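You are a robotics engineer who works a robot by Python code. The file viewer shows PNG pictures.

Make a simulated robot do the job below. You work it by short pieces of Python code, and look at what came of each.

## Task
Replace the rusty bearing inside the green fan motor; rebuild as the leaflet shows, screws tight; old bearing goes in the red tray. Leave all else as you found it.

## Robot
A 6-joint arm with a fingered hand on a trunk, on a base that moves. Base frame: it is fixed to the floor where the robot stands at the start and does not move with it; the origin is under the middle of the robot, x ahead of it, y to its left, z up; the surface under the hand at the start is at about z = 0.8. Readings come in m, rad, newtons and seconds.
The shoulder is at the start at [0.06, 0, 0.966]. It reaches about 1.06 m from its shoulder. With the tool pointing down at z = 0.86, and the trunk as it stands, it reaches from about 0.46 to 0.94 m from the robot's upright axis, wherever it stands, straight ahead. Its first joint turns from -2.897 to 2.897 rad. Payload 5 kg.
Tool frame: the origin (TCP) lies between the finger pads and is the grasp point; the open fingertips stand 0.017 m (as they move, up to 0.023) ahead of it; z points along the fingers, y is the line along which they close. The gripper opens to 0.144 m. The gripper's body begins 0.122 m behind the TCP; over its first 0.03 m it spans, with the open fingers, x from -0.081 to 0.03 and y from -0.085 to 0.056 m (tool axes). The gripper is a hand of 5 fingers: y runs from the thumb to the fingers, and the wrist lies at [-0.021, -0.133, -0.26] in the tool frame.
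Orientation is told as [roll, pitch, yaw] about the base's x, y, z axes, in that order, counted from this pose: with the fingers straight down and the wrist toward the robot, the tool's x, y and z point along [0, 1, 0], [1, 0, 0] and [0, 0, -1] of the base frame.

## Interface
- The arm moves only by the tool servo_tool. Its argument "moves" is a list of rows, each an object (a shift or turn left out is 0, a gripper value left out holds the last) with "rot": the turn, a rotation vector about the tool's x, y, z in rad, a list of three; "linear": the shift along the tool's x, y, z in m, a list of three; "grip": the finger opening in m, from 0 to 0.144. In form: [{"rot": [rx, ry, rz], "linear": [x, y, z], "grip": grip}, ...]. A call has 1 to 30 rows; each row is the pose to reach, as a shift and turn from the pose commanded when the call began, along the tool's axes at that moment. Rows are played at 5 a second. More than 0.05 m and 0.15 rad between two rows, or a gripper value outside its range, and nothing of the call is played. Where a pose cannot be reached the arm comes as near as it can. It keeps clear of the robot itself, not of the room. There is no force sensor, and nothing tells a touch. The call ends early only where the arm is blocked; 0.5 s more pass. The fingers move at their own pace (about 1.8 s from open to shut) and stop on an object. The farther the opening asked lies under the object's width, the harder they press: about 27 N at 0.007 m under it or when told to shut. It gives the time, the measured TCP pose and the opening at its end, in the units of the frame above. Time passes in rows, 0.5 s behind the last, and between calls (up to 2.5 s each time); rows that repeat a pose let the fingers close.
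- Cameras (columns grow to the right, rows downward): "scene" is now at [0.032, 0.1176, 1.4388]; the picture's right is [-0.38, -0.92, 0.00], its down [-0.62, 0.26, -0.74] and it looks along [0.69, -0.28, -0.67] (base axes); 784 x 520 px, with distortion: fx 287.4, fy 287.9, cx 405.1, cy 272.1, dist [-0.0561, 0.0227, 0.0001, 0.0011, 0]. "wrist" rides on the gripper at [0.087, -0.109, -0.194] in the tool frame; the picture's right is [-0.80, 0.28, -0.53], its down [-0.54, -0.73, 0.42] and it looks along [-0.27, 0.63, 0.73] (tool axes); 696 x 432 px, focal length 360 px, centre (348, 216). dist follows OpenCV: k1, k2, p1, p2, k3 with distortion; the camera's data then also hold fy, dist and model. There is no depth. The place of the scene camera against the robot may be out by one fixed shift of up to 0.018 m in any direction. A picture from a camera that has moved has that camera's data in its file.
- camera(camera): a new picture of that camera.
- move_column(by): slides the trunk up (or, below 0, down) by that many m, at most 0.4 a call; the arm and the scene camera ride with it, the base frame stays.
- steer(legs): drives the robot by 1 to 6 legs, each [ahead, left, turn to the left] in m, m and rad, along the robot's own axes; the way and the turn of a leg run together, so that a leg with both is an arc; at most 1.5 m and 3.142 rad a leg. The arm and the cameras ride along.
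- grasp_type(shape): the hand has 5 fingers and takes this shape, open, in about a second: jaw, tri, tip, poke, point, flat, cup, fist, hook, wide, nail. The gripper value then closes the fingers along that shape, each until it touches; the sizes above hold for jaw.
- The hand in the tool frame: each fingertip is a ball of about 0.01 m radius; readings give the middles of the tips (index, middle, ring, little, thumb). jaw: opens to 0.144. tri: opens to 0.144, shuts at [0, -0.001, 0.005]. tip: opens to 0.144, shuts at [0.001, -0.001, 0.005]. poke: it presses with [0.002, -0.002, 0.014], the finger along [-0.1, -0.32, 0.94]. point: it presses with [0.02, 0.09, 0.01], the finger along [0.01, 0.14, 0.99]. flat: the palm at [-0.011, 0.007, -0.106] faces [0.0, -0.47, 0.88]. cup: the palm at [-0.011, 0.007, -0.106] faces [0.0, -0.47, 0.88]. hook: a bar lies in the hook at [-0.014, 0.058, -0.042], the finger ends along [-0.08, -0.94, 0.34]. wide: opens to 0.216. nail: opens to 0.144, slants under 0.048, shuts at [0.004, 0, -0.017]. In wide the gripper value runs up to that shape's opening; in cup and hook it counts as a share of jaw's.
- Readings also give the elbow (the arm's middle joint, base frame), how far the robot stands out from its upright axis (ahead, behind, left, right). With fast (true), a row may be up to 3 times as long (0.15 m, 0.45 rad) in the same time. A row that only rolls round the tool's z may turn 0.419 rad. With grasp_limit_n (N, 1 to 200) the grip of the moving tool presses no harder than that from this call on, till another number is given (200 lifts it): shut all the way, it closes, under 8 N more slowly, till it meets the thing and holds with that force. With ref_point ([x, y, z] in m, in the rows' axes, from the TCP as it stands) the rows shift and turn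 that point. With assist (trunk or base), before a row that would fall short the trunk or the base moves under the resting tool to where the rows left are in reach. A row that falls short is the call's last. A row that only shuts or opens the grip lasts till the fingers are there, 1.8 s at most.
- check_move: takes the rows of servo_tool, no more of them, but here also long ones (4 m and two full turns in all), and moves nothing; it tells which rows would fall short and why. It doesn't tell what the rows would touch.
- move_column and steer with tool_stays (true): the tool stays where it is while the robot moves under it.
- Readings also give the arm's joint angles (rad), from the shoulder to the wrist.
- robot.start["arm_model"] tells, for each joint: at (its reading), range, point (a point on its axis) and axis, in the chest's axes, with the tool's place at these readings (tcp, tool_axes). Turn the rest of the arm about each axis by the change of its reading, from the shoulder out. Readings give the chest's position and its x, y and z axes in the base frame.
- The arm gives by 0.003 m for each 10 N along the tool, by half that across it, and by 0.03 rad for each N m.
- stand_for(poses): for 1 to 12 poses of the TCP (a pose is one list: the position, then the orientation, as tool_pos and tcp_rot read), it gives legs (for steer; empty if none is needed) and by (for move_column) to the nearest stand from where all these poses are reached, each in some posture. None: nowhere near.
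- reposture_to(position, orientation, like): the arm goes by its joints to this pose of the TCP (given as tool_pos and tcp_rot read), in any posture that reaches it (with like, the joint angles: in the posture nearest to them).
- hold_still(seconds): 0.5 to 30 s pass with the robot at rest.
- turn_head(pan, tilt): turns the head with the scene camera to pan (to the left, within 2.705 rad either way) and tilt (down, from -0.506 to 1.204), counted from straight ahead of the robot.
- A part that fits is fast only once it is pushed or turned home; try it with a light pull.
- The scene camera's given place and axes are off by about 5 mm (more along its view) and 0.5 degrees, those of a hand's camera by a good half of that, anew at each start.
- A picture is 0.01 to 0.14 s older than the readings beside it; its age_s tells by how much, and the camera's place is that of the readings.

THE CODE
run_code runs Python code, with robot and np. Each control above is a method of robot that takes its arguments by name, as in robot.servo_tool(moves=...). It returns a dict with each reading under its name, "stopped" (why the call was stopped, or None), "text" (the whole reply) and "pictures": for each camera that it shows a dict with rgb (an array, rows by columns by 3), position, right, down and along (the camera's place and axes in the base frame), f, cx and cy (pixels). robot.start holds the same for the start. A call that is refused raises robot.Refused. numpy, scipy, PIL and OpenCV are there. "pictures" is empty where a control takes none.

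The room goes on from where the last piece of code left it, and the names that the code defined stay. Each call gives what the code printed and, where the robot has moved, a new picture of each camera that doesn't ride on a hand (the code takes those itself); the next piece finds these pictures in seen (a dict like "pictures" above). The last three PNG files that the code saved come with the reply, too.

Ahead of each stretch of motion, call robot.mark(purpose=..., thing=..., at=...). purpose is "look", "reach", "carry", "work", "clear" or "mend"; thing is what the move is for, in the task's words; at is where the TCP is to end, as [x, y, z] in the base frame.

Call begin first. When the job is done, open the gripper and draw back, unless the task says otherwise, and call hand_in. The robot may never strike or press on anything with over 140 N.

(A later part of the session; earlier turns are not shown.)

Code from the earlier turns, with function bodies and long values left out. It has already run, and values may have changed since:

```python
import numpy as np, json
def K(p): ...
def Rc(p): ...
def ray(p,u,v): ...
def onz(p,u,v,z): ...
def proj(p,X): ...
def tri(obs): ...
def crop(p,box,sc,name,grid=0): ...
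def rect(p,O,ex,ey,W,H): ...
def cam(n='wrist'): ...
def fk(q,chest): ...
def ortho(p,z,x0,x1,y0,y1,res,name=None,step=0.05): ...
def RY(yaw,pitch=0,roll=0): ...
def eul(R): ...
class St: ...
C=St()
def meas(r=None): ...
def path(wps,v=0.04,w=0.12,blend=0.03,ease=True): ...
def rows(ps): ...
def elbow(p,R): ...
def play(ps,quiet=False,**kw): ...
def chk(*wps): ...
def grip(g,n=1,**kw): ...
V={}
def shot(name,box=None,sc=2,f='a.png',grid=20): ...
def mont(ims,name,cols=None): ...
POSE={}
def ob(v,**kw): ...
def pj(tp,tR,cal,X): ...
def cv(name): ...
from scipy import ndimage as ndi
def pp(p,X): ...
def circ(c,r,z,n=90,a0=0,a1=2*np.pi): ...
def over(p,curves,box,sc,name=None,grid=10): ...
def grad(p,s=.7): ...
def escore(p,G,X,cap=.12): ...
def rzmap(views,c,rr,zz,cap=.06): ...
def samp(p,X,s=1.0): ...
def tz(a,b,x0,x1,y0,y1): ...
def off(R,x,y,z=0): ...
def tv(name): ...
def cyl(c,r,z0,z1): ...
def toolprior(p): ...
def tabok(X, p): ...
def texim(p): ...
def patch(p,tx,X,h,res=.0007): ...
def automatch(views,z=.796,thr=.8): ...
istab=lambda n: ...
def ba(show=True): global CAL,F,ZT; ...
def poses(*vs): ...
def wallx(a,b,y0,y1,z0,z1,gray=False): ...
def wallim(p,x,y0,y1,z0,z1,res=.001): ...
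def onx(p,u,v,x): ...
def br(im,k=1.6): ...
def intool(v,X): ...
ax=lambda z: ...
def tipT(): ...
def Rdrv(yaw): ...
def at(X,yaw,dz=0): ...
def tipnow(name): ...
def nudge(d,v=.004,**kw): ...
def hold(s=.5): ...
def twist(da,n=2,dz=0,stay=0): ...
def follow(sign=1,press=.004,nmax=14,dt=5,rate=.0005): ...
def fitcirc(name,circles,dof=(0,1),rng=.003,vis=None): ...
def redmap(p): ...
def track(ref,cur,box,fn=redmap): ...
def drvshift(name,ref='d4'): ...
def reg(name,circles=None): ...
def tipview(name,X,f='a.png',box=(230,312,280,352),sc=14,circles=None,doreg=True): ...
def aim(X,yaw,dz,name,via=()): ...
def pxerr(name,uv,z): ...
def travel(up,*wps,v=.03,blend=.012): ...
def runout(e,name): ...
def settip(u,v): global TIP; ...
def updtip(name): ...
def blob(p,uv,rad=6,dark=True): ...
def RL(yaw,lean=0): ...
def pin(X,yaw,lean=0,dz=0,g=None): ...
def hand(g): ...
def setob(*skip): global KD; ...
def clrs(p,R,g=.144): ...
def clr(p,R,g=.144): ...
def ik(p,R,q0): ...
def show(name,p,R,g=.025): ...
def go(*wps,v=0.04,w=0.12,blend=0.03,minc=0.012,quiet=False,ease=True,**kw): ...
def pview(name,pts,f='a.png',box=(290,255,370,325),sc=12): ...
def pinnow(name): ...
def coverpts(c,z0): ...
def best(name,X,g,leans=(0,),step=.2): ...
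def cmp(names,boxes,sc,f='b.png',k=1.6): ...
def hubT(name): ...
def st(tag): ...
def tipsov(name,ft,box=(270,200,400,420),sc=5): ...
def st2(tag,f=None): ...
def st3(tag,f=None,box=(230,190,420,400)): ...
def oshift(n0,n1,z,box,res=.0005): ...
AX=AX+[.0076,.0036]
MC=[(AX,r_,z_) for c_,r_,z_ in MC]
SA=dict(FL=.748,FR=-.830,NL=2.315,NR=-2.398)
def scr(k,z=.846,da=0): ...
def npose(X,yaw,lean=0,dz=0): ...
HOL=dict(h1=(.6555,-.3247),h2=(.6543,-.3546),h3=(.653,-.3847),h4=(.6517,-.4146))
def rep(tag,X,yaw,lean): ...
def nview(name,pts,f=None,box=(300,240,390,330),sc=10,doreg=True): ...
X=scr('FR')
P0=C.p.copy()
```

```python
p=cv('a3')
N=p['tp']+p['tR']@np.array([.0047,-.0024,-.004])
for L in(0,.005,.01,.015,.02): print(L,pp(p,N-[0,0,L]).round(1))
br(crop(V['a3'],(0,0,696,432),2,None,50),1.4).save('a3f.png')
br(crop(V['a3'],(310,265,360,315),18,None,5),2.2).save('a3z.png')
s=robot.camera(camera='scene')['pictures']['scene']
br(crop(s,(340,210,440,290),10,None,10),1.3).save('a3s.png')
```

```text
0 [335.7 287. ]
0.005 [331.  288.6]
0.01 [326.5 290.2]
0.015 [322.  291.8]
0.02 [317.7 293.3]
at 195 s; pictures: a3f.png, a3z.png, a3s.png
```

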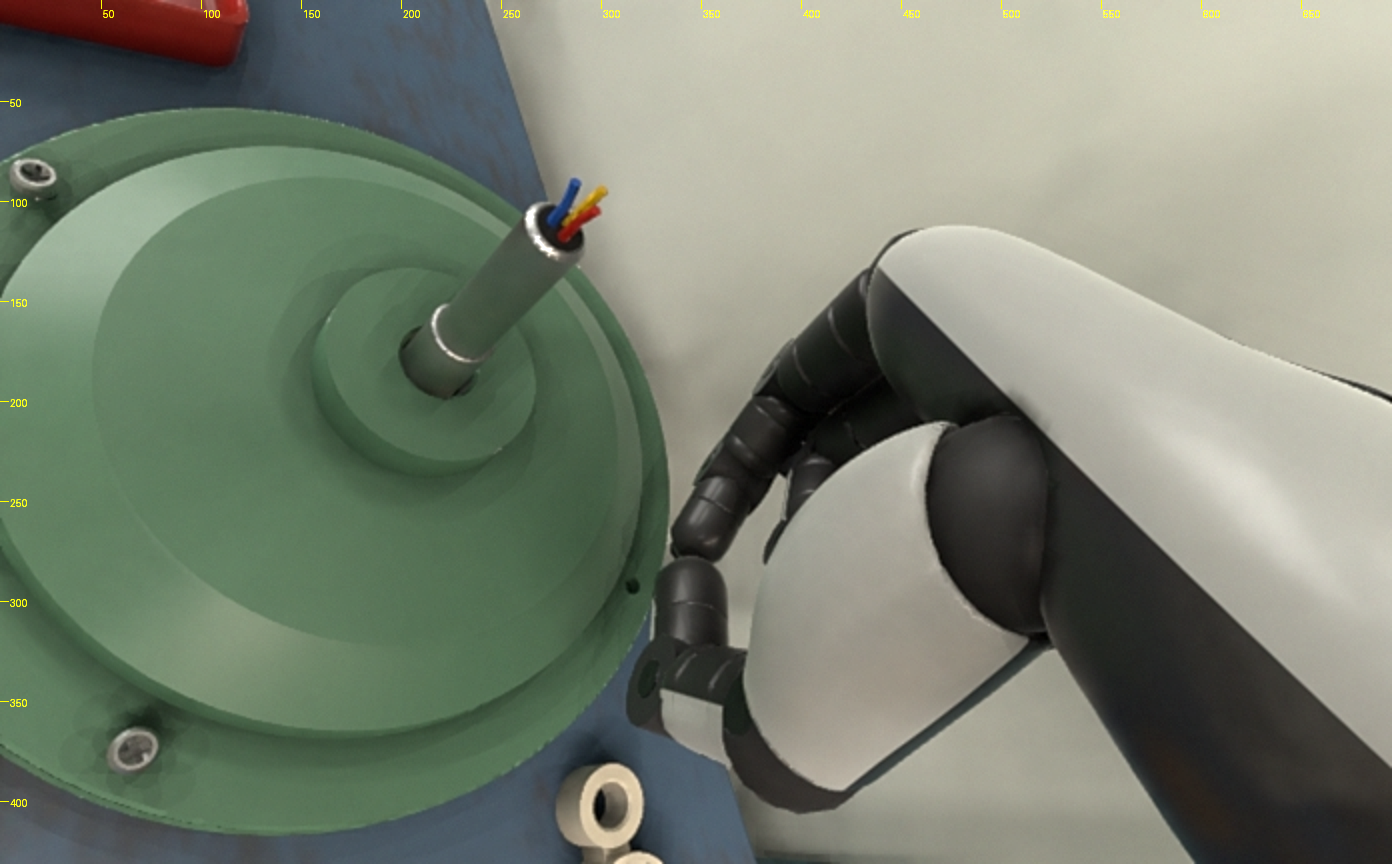

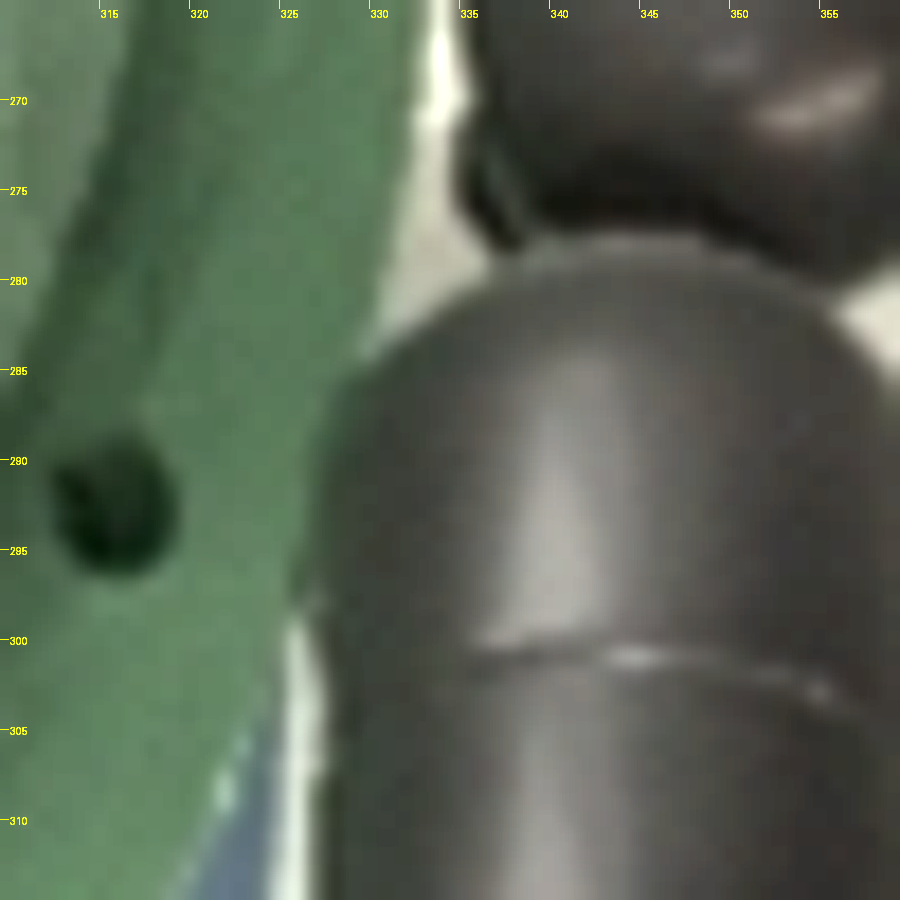

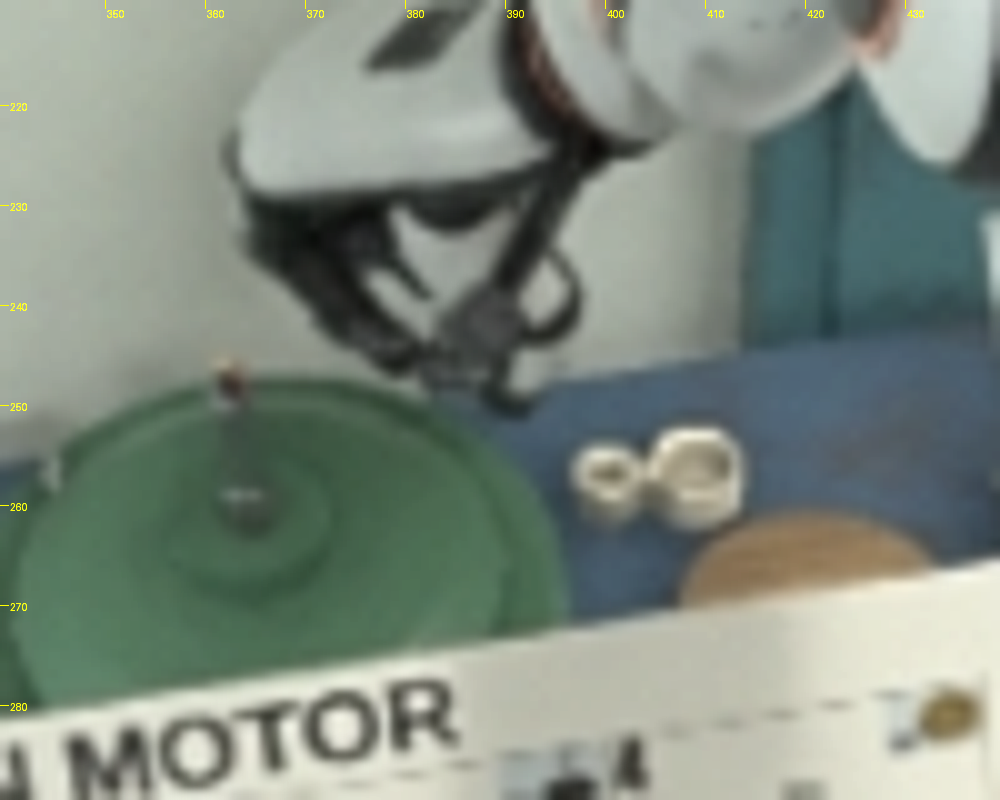

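```python
S=robot.camera(camera='scene')['pictures']['scene'];SP=np.array(S['position']);print(SP,S['along'])
q0=np.array(C.last['joint angles']);print(q0)
print(robot.start['arm_model'])
for X_,yaw,lean in(((.62,-.25,1.2),1.3,-.3),((.55,-.2,1.3),1.3,-.4),((.5,-.15,1.35),1.4,-.5),((.45,-.15,1.4),1.4,-.5)):
    p,R=npose(X_,yaw,lean);d=SP-np.array(X_);L=np.linalg.norm(d)
    wv,el,D=elbow(p,R)
    print(X_,'dist %.2f'%L,'dir in tool',(R.T@d/L).round(2),'px',pp(S,np.array(X_)).round(0),'wrist',pp(S,wv).round(0),'elbow',el.round(2),pp(S,el).round(0),ik(p,R,q0).round(2),round(clr(p,R,.03),3))
```

```text
[ 0.1513 -0.0659  1.6302] [ 0.6013 -0.1536 -0.7841]
[ 0.077  0.792  0.     1.587  0.96   0.499 -1.925]
{'at': [0.82729, -0.36128, 0.0, 2.26212, 0.3454, 1.01753, -1.41616], 'range': [[-2.86234, 2.86234], [-1.46608, 2.05949], [0.0, 0.0], [0.03491, 2.56563], [-2.86234, 2.86234], [-2.86234, 2.86234], [-3.00197, 3.00197]], 'point': [[0.0599, 0.0, -0.1714], [0.0599, 0.0, 0.0002], [0.0345, 0.0276, 0.0995], [0.0, 0.0651, 0.345], [0.0927, -0.0357, 0.3395], [0.2713, -0.23, 0.2491], [0.3135, -0.23, 0.1932]], 'axis': [[0.0001, 0.0, -1.0], [0.7361, 0.6769, 0.0001], [0.0, 0.0, 0.0], [0.7361, 0.6769, 0.0001], [0.6404, -0.6964, -0.3239], [0.9843, 0.1333, 0.1155], [0.6018, -0.0001, -0.7986]], 'slides': [False, False, False, False, False, False, False], 'tcp': [0.4047, -0.2087, -0.0111], 'tool_axes': [[0.0001, 1.0, 0.0], [1.0, -0.0001, 0.0], [0.0, 0.0, -1.0]]}
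(0.62, -0.25, 1.2) dist 0.66 dir in tool [ 0.91  0.08 -0.4 ] px [433. 217.] wrist [514.  82.] elbow [ 0.3  -0.25  1.5 ] [590. 177.] [ 0.39  0.27  0.    1.57 -0.08  2.06 -2.33] 0.113
(0.55, -0.2, 1.3) dist 0.53 dir in tool [ 0.96  0.04 -0.26] px [422. 203.] wrist [520.  27.] elbow [ 0.24 -0.22  1.52] [631. 214.] [ 0.34  0.07  0.    1.59 -0.24  2.37 -2.33] 0.211
(0.5, -0.15, 1.35) dist 0.46 dir in tool [ 0.99  0.05 -0.16] px [402. 202.] wrist [495.  -5.] elbow [ 0.22 -0.21  1.53] [649. 242.] [ 0.24 -0.    0.    1.58 -0.43  2.66 -2.43] 0.272
(0.45, -0.15, 1.4) dist 0.39 dir in tool [ 0.99  0.08 -0.14] px [411. 195.] wrist [528. -61.] elbow [ 0.18 -0.2   1.53] [708. 313.] [ 0.27 -0.12  0.    1.58 -1.1   3.39 -3.07] 0.336
at 195 s; pictures: none, as the robot has not moved
```

```python
p1,R1=npose((.84,-.21,.97),.9,.05)
robot.mark(purpose='carry',thing='screw (far right)',at=p1.tolist())
go((C.p+[-.004,-.004,.04],C.R,0),(p1,R1,0),v=.025,w=.08,minc=.008)
shot('a4',f=None);br(crop(V['a4'],(0,0,696,432),2,None,50),1.4).save('a4f.png')
br(crop(V['a4'],(310,265,360,315),18,None,5),2.2).save('a4z.png')
print(C.last['fingertips'])
```

```text
t 196.3 pos [ 0.8419 -0.2135  0.9644] rot [-0.044, -0.003, 0.903] w 0.0001 err mm [-0.7 -1.4  0.7] mrad [6.1 2.8 3. ] 
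[[0.0064, 0.0076, -0.0157], [-0.0122, -0.0035, -0.0813], [-0.036, -0.0071, -0.0899], [-0.0525, -0.0096, -0.0981], [0.0024, -0.0125, -0.0182]]
at 196 s; pictures: scene, a4f.png, a4z.png
```

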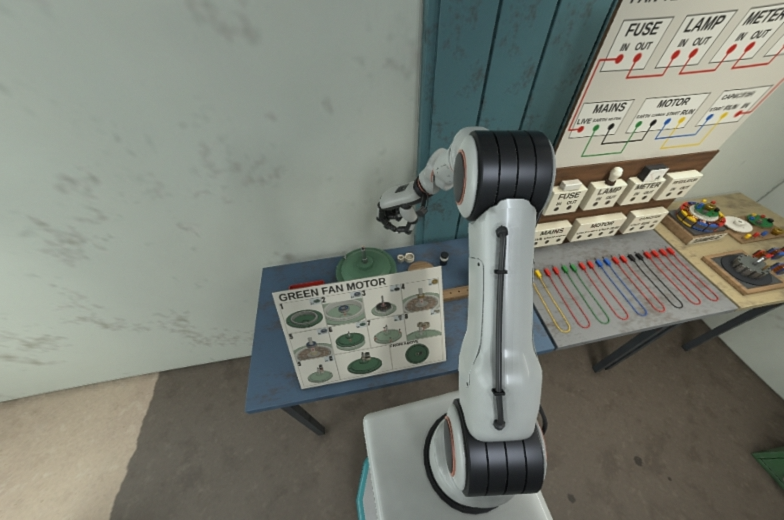

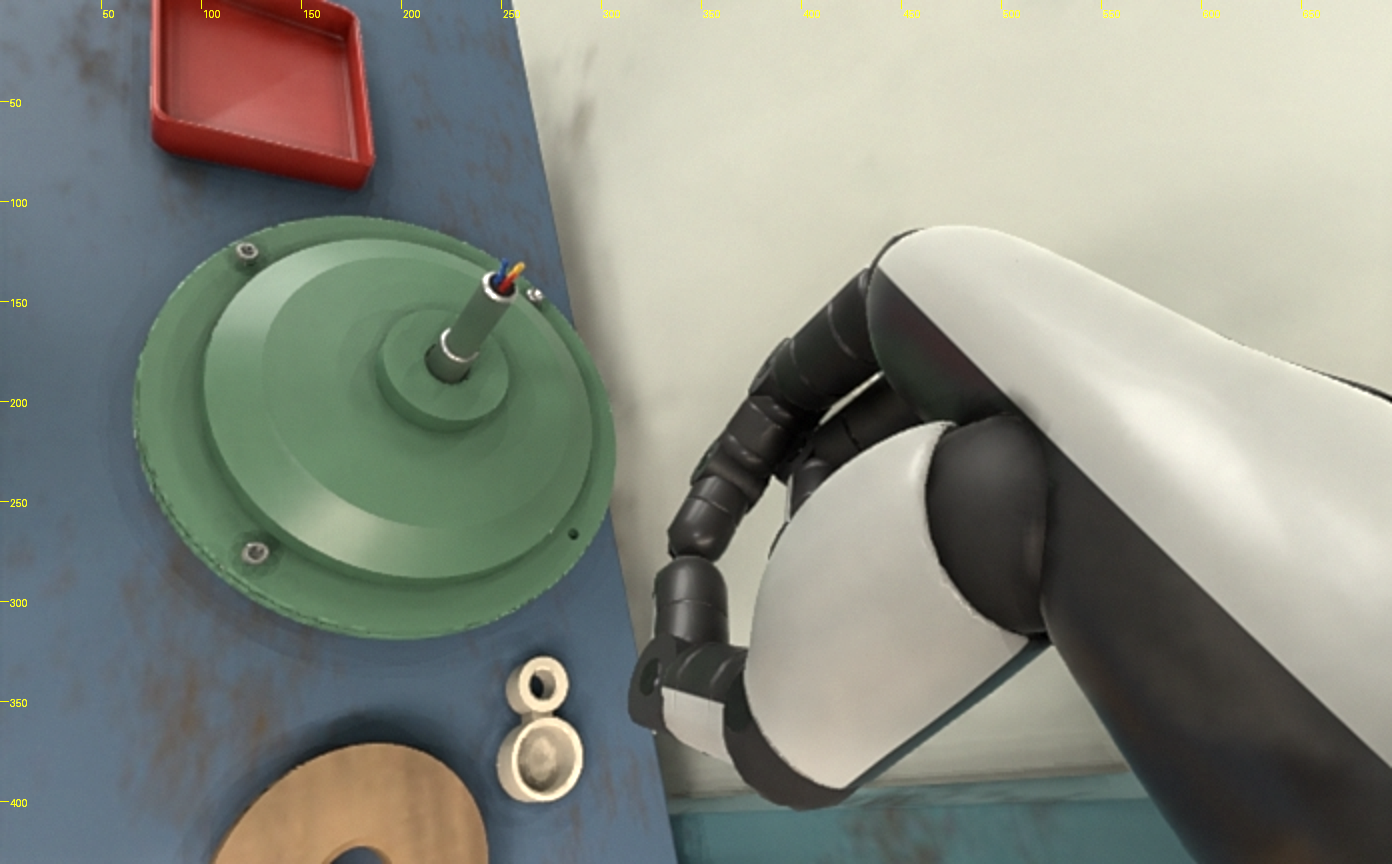

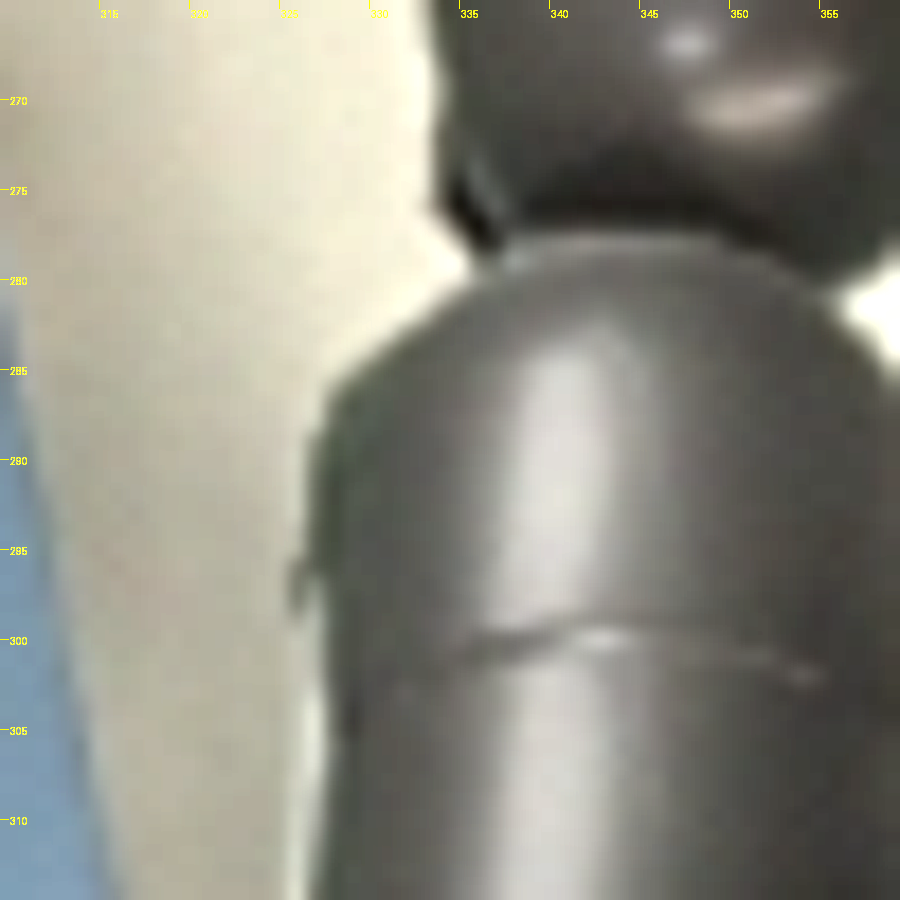

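```python
p2,R2=npose((.52,-.18,1.33),1.3,-.3)
robot.mark(purpose='look',thing='screw (far right)',at=p2.tolist())
go((np.array([.76,-.21,1.12]),RL(1.05,-.05),0),(p2,R2,0),v=.05,w=.1,blend=.06)
print(C.last['fingertips'])
def sview(name,f,half=22,sc=20):
    S=robot.camera(camera='scene')['pictures']['scene'];V[name]=S;mp,mR=meas();S['mp'],S['mR']=mp,mR
    ft=np.array(C.last['fingertips'])[[0,4]];W=mp+ft@mR.T;u,v=pp(S,W.mean(0)).ravel();print(pp(S,W).round(1))
    br(over(S,[W],(int(u)-half,int(v)-half,int(u)+half,int(v)+half),sc,None,5),1.6).save(f)
sview('sa5','a5s.png')
shot('a5',f=None);br(crop(V['a5'],(310,265,360,315),18,None,5),2.2).save('a5z.png')
```

```text
t 199.7 pos [ 0.5198 -0.1831  1.3232] rot [0.3, -0.002, 1.299] w 0.0001 err mm [-1.1 -2.8  0.3] mrad [ 1.9 -0.5 -1. ] 
[[0.005, 0.0089, -0.016], [-0.0121, -0.0051, -0.078], [-0.0352, -0.0079, -0.0874], [-0.0513, -0.0096, -0.0954], [0.0033, -0.0117, -0.0167]]
[[413.2 196.3]
 [425.8 195.7]]
at 200 s; pictures: scene, a5s.png, a5z.png
```

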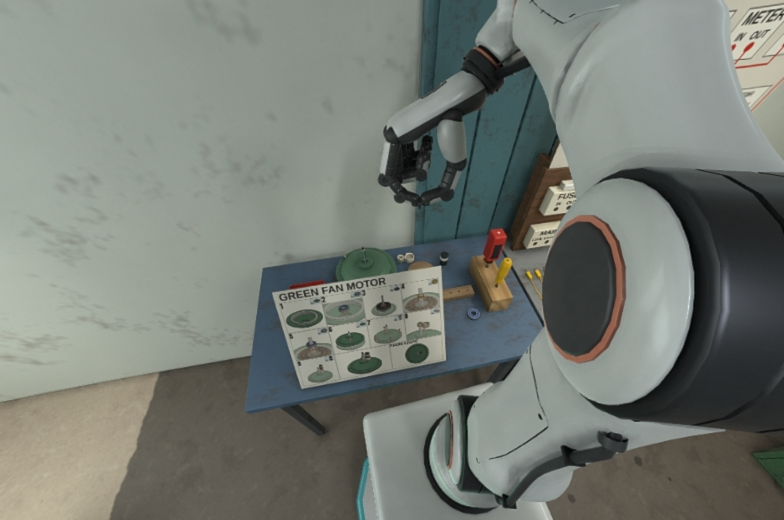

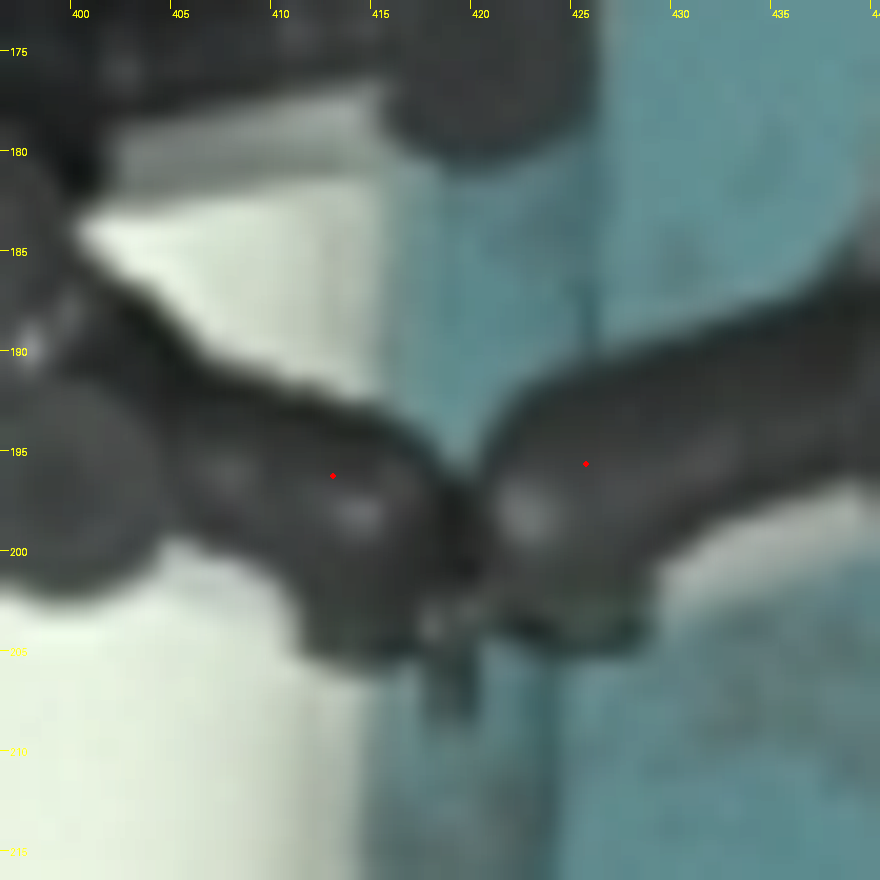

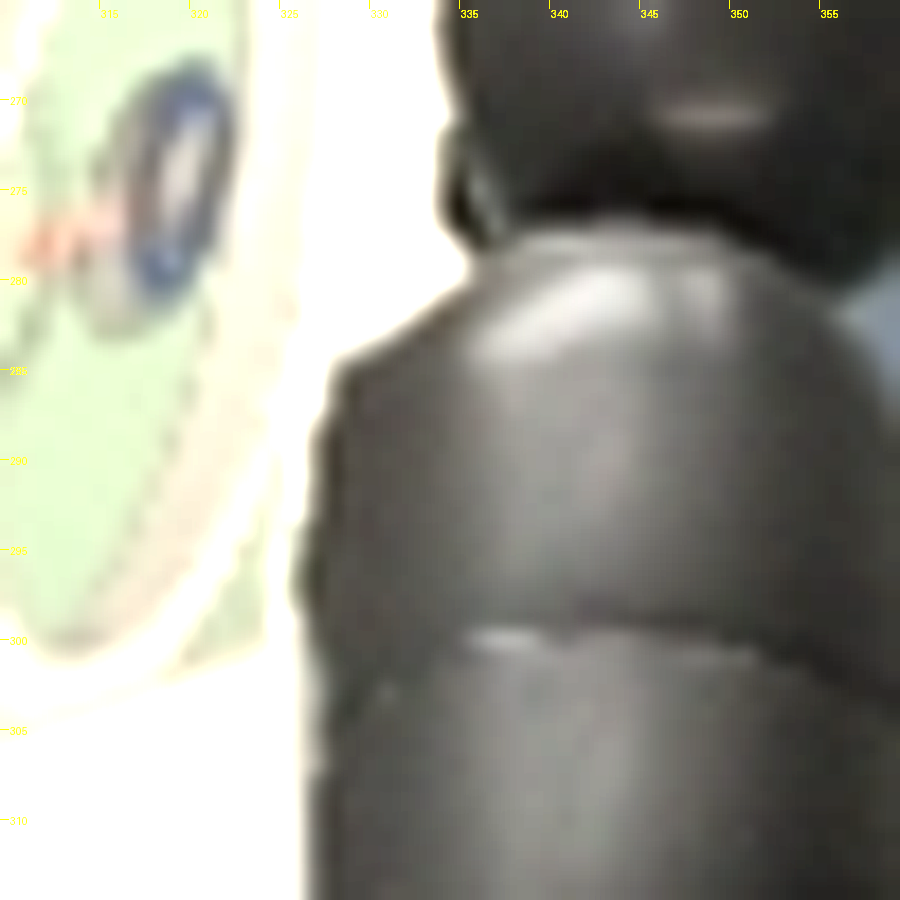

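```python
ims=[]
S=V['sa5']
for x in(.002,.004,.006):
    T=np.array([x,-.0007,.0035]);t=np.linspace(0,2*np.pi,24)[:,None];ring=np.cos(t)*[1,0,0]+np.sin(t)*[0,1,0]
    ax=RL(0,.13).T@np.array([0,0,1.])
    ims.append(br(over(tv('a5'),[T+.002*ring,T+ax*.01+.002*ring,T+ax*.01+.004*ring,T+ax*.0145+.004*ring],(318,268,354,304),13,None,5),1.8))
for n,du,dv in(('a1',-5,13),('a2',-1,3),('a4',0,0)):
    ims.append(br(crop(V[n],(318+du,268+dv,354+du,304+dv),13,None,5),2.2))
mont(ims,'tipfit.png',3)
```

```text
at 200 s; pictures: tipfit.png
```

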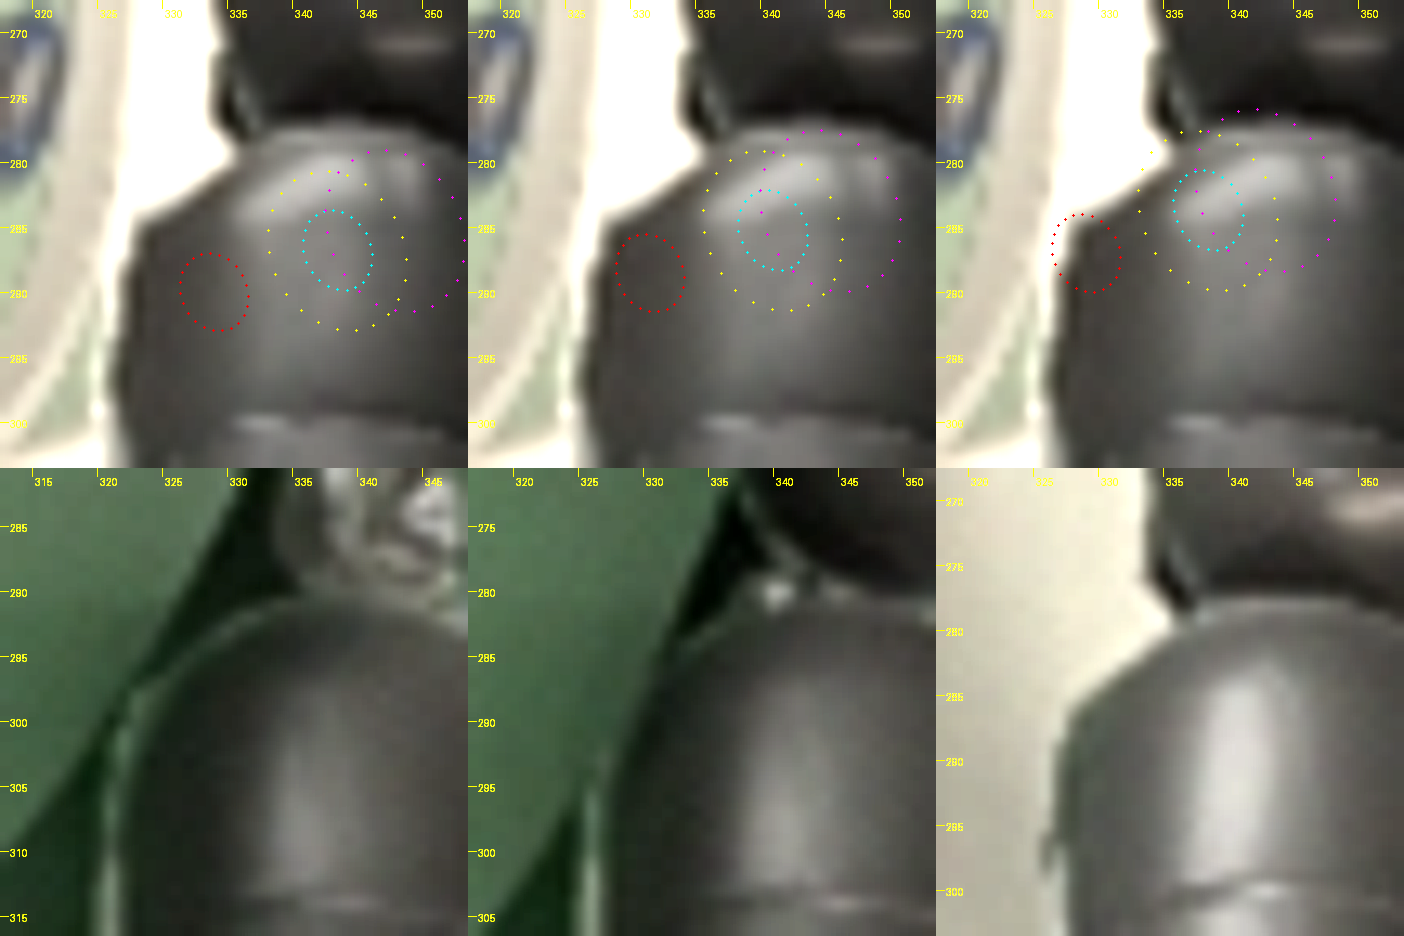

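```python
MC4=lambda:MC+[(AX,.0272,.8804),(AX,.068,.8602)]
def reg3(name):
    POSE.pop(name,None);D=fitcirc(name,MC4(),dof=(0,1,2));tp,tR=toolprior(V[name])[:2];POSE[name]=(tp+D,tR);return D
def blob(name,uv,r=7,dark=True,th=.5):
    g=V[name]['rgb'].astype(float).mean(2);u,v=int(round(uv[0])),int(round(uv[1]));a=g[v-r:v+r+1,u-r:u+r+1]
    bg=np.median(np.r_[a[0],a[-1],a[:,0],a[:,-1]]);lo=a.min();w=np.clip((bg-a)/(bg-lo)/th-.5,0,1)
    lab,n=ndi.label(w>0);k=lab[np.unravel_index((w*np.exp(-((np.indices(a.shape)-r)**2).sum(0)/50)).argmax(),a.shape)];w=w*(lab==k)
    yy,xx=np.indices(a.shape);return np.array([u-r+(xx*w).sum()/w.sum(),v-r+(yy*w).sum()/w.sum()]),2*np.sqrt(w.sum()/np.pi)
for n in('a0','a1','a2','a3','a4'): print(n,(reg3(n)*1000).round(1))
b3,d3=blob('a3',(315.5,292.5));b4,d4=blob('a4',(286,267),5);print(b3,d3,b4,d4)
for z in(.835,.837,.839):
    A=onz(cv('a3'),*b3,z);B=onz(cv('a4'),*b4,z);print(z,A.round(4),B.round(4),np.linalg.norm(A[:2]-AX).round(4),np.linalg.norm(B[:2]-AX).round(4))
for n in('a1','a2'): print(n,(intool(n,onz(cv('a3'),*b3,.837))*1000).round(1),(intool(n,scr('FR',.837))*1000).round(1))
```

```text
a0 [ 0.6  0.7 -0.7]
a1 [ 0.4 -0.1 -1.4]
a2 [ 0.5  0.2 -0.1]
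a3 [ 1.1  0.1 -1.2]
a4 [0.8 0.1 0.2]
[314.6959 292.0969] 7.7750673567334525 [286.3215 266.9375] 4.304988725231769
0.835 [ 0.8798 -0.1621  0.835 ] [ 0.8799 -0.162   0.835 ] 0.0981 0.0981
0.837 [ 0.8783 -0.1621  0.837 ] [ 0.8788 -0.1626  0.837 ] 0.0971 0.0977
0.839 [ 0.8769 -0.1621  0.839 ] [ 0.8777 -0.1631  0.839 ] 0.0961 0.0973
a1 [ 4.7 -0.9 -3.8] [ 4.5 -2.3 -3.8]
a2 [ 3.8 -0.1 -3.9] [ 3.6 -1.4 -3.8]
at 200 s; pictures: none, as the robot has not moved
```

```python
for k in SA: SA[k]+=.013
STIP=np.array([.004,-.0003,.003])
def spose(X,yaw,lean,dz=0): R=RL(yaw,lean);return np.array(X,float)+[0,0,dz]-R@STIP,R
ZR=.8218
pH,RH=spose(np.r_[HOL['h2'],ZR],.68,.11,.014)
robot.mark(purpose='carry',thing='screw (far right)',at=spose(np.r_[HOL['h2'],ZR],.68,.11,-.005)[0].tolist())
setob('coverP','rack')
go((np.array([.64,-.33,1.10]),RL(.8,.05),0),(pH+[0,0,.05],RH,0),(pH,RH,0),v=.045,w=.1,blend=.05)
shot('b0',f=None);p=cv('b0')
br(crop(V['b0'],(0,0,696,432),2,None,50),1.3).save('b0f.png')
br(over(p,[circ(HOL[h],.003,ZR,24) for h in HOL]+[p['tp']+p['tR']@STIP],(230,200,400,370),6,None,10),1.4).save('b0.png')
print(C.last['fingertips'],p['tp']+p['tR']@STIP)
```

```text
t 203.6 pos [ 0.6551 -0.3563  0.8401] rot [-0.105, 0.005, 0.677] w 0.0001 err mm [-1.7  0.9  0.9] mrad [ 0.8  7.  -3. ] 
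[[0.0055, 0.0068, -0.0159], [-0.0113, -0.0053, -0.0755], [-0.0352, -0.0079, -0.0874], [-0.0522, -0.0105, -0.0964], [0.003, -0.0119, -0.0186]] [ 0.652  -0.3539  0.8372]
at 204 s; pictures: scene, b0f.png, b0.png
```

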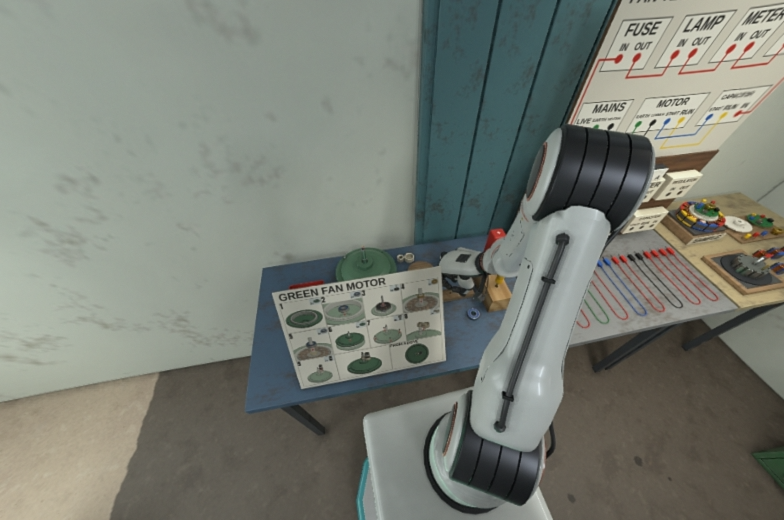

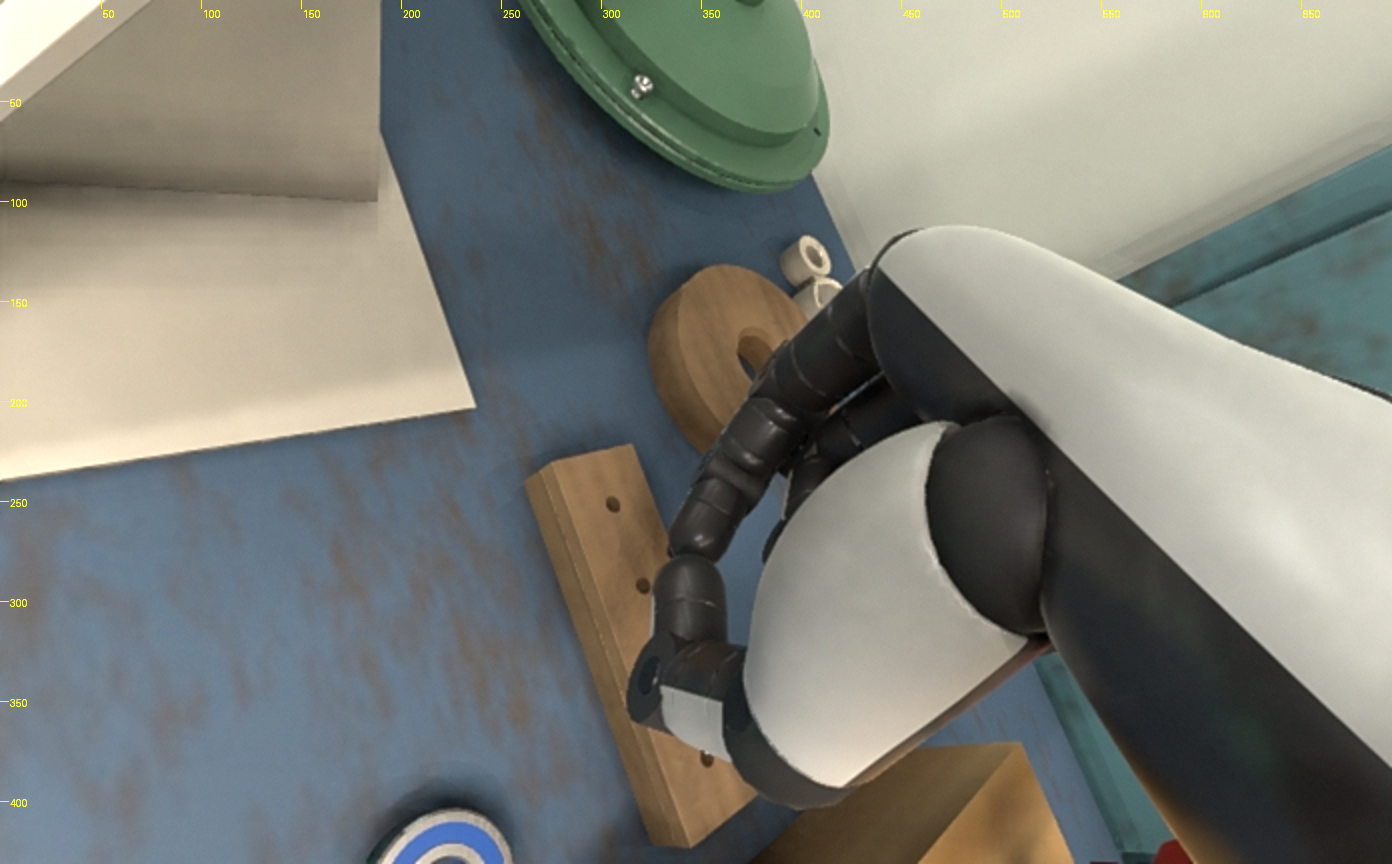

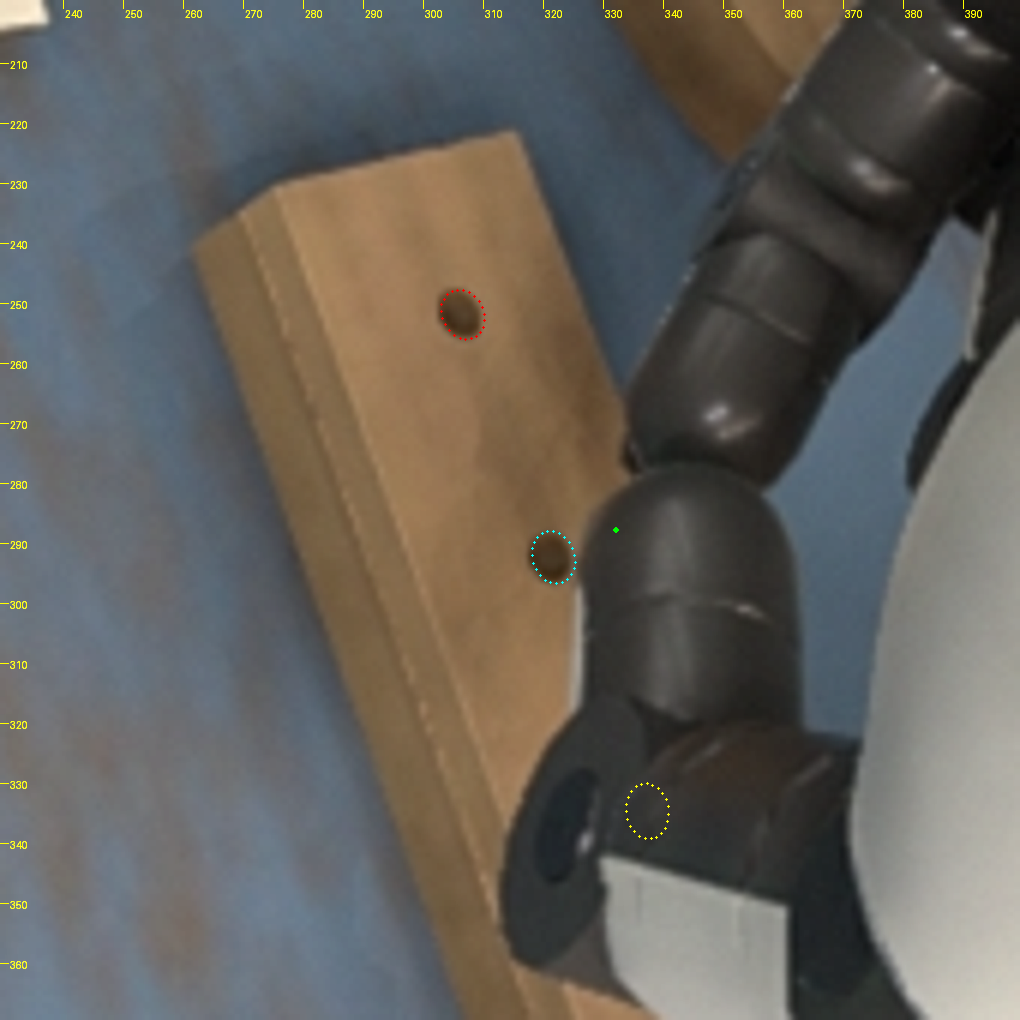

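```python
def regrack(name,hs):
    POSE.pop(name,None);p=cv(name);Ds=[]
    for h in hs:
        X=np.r_[HOL[h],ZR];b,d=blob(name,pp(p,X).ravel(),7);Ds.append(X-onz(p,*b,ZR))
    D=np.mean(Ds,0);POSE[name]=(p['tp']+D,p['tR']);print(name,'D',(np.array(Ds)*1000).round(1).tolist());return D
def tipnow(name): p=cv(name);return p['tp']+p['tR']@STIP
regrack('b0',['h1']);T=tipnow('b0');print(T)
e=np.r_[HOL['h2'],ZR+.0025]-T
P0=C.p.copy();play([(P0+e*[1,1,t],C.R,0) for t in(.3,.7,.95,1)])
shot('b1',f=None);regrack('b1',['h1']);T=tipnow('b1');print(T,(T-np.r_[HOL['h2'],ZR])*1000,C.last['fingertips'])
br(over(cv('b1'),[circ(HOL[h],.003,ZR,24) for h in HOL]+[T],(280,220,380,320),9,None,10),1.4).save('b1.png')
```

```text
b0 D [[0.6, -0.1, 0.0]]
[ 0.6526 -0.354   0.8372]
t 204.7 pos [ 0.6569 -0.3576  0.8293] rot [-0.105, 0.005, 0.677] w 0.0001 err mm [-1.6  0.2  3. ] mrad [ 0.8  7.  -3. ] 
b1 D [[0.2, -0.1, 0.0]]
[ 0.6544 -0.355   0.8253] [ 0.1084 -0.422   3.4505] [[0.0055, 0.0068, -0.0159], [-0.0113, -0.0053, -0.0755], [-0.0352, -0.0079, -0.0874], [-0.0522, -0.0105, -0.0964], [0.003, -0.0119, -0.0186]]
at 205 s; pictures: scene, b1.png
```

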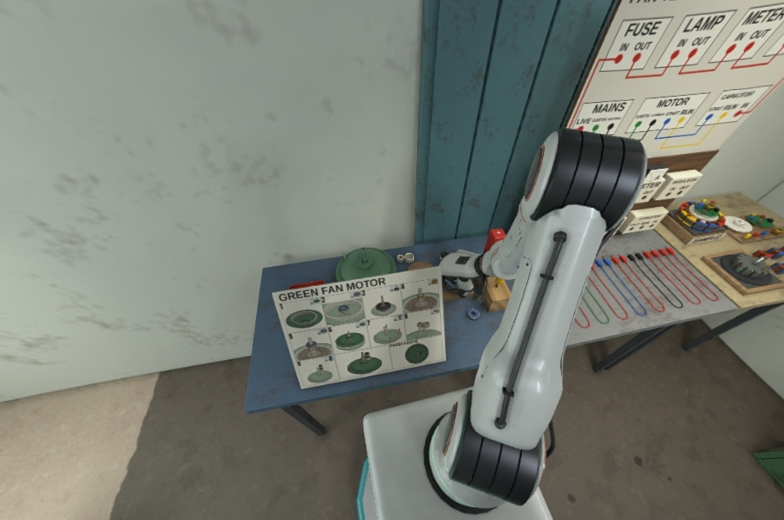

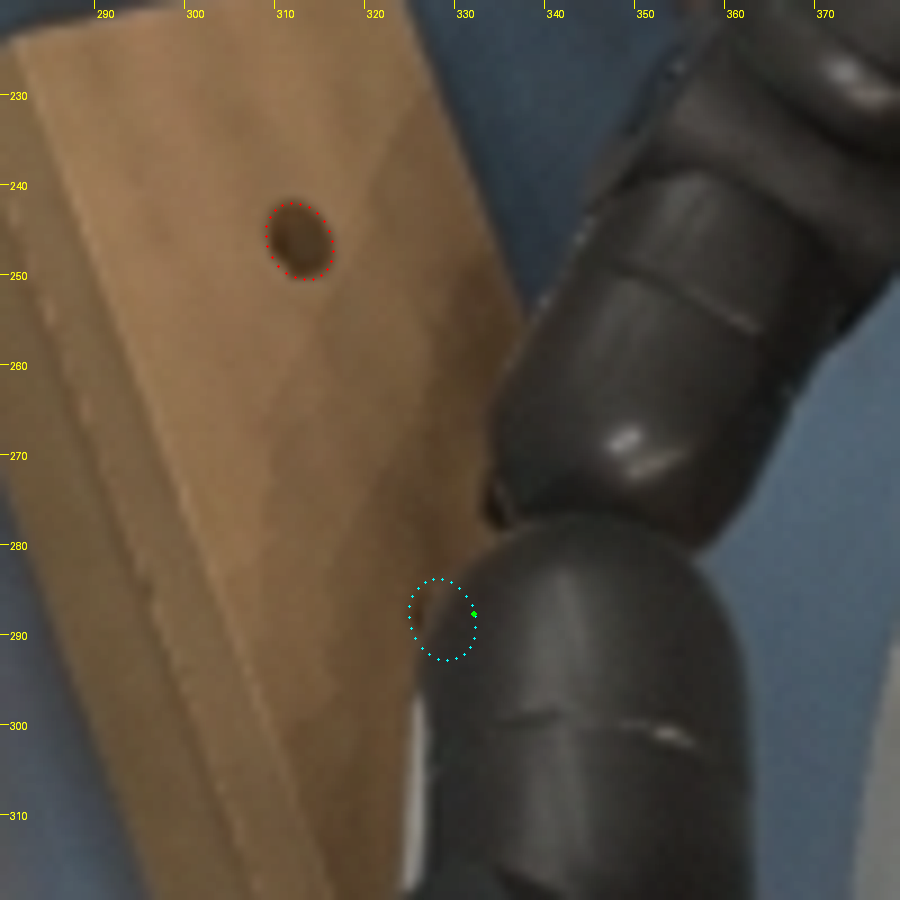

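```python
P0=C.p+[0,.0004,0];play([(P0+[0,0,z],C.R,0) for z in(-.002,-.005,-.008)])
shot('b2',f=None);regrack('b2',['h1']);T=tipnow('b2');print(T,(T-np.r_[HOL['h2'],ZR])*1000,C.last['fingertips'])
br(over(cv('b2'),[circ(HOL[h],.003,ZR,24) for h in HOL]+[T],(280,220,380,320),9,None,10),1.4).save('b2.png')
```

```text
t 205.6 pos [ 0.6584 -0.357   0.8239] rot [-0.106, 0.0, 0.676] w 0.0011 err mm [-0.1  0.4  5.6] mrad [ 3.1  2.5 -4. ] 
b2 D [[1.1, 0.9, 0.0]]
[ 0.6561 -0.3543  0.8197] [ 1.7898  0.3482 -2.0917] [[0.0053, 0.0069, -0.0173], [-0.0113, -0.0053, -0.0755], [-0.0352, -0.0079, -0.0874], [-0.0522, -0.0105, -0.0964], [0.0046, -0.0116, -0.0191]]
at 206 s; pictures: scene, b2.png
```

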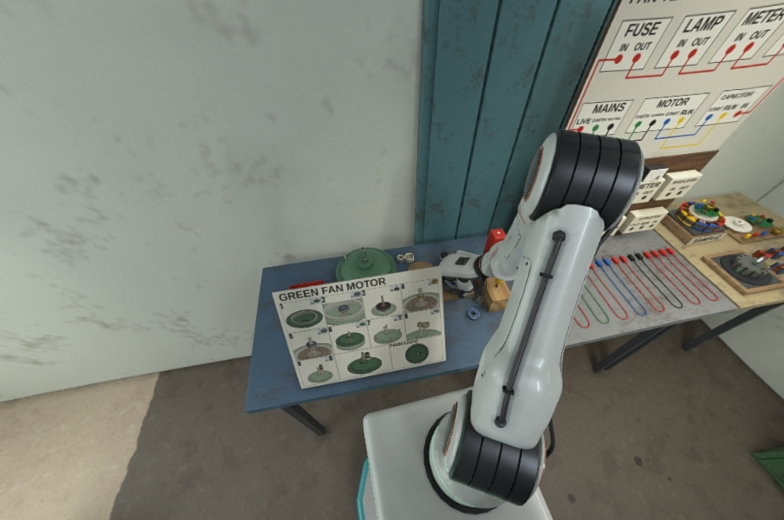

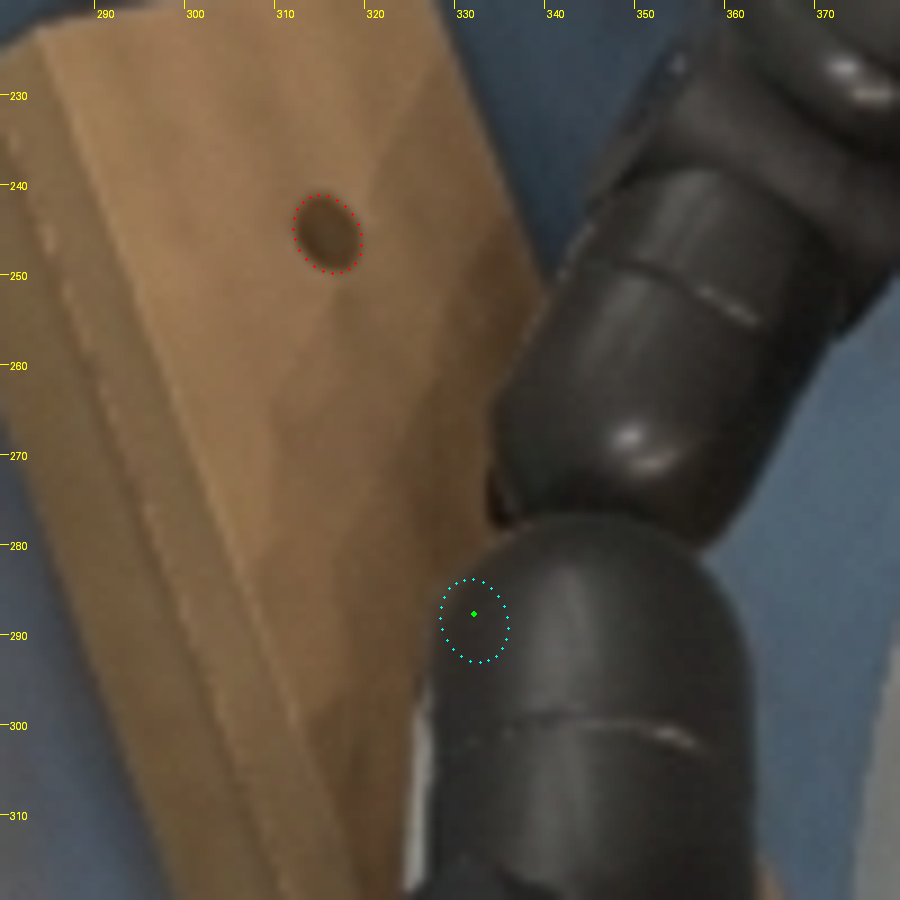

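```python
P0=C.p.copy();d=np.array([-.0016,-.0002,0])
play([(P0+[0,0,.003],C.R,0),(P0+d+[0,0,.0035],C.R,0),(P0+d+[0,0,.002],C.R,0),(P0+d,C.R,0)])
def rk(name,h,hs,f=True):
    shot(name,f=None);regrack(name,hs);T=tipnow(name);print('  tip-hole',((T-np.r_[HOL[h],ZR])*1000).round(1),(np.array(C.last['fingertips'])[[0,4]]*1000).round(1).tolist())
    if f: br(over(cv(name),[circ(HOL[k],.003,ZR,24) for k in HOL]+[T],(280,220,380,320),9,None,10),1.4).save(name+'.png')
    return T
rk('b3','h2',['h1'])
```

```text
t 206.5 pos [ 0.6567 -0.3563  0.8244] rot [-0.106, 0.0, 0.676] w 0.0 err mm [-0.2  1.3  6.1] mrad [ 3.1  2.5 -4. ] 
b3 D [[0.6, -0.2, 0.0]]
  tip-hole [ 0.5  0.5 -1.3] [[5.1, 6.9, -17.1], [3.0, -12.0, -18.3]]
at 207 s; pictures: scene, b3.png
```

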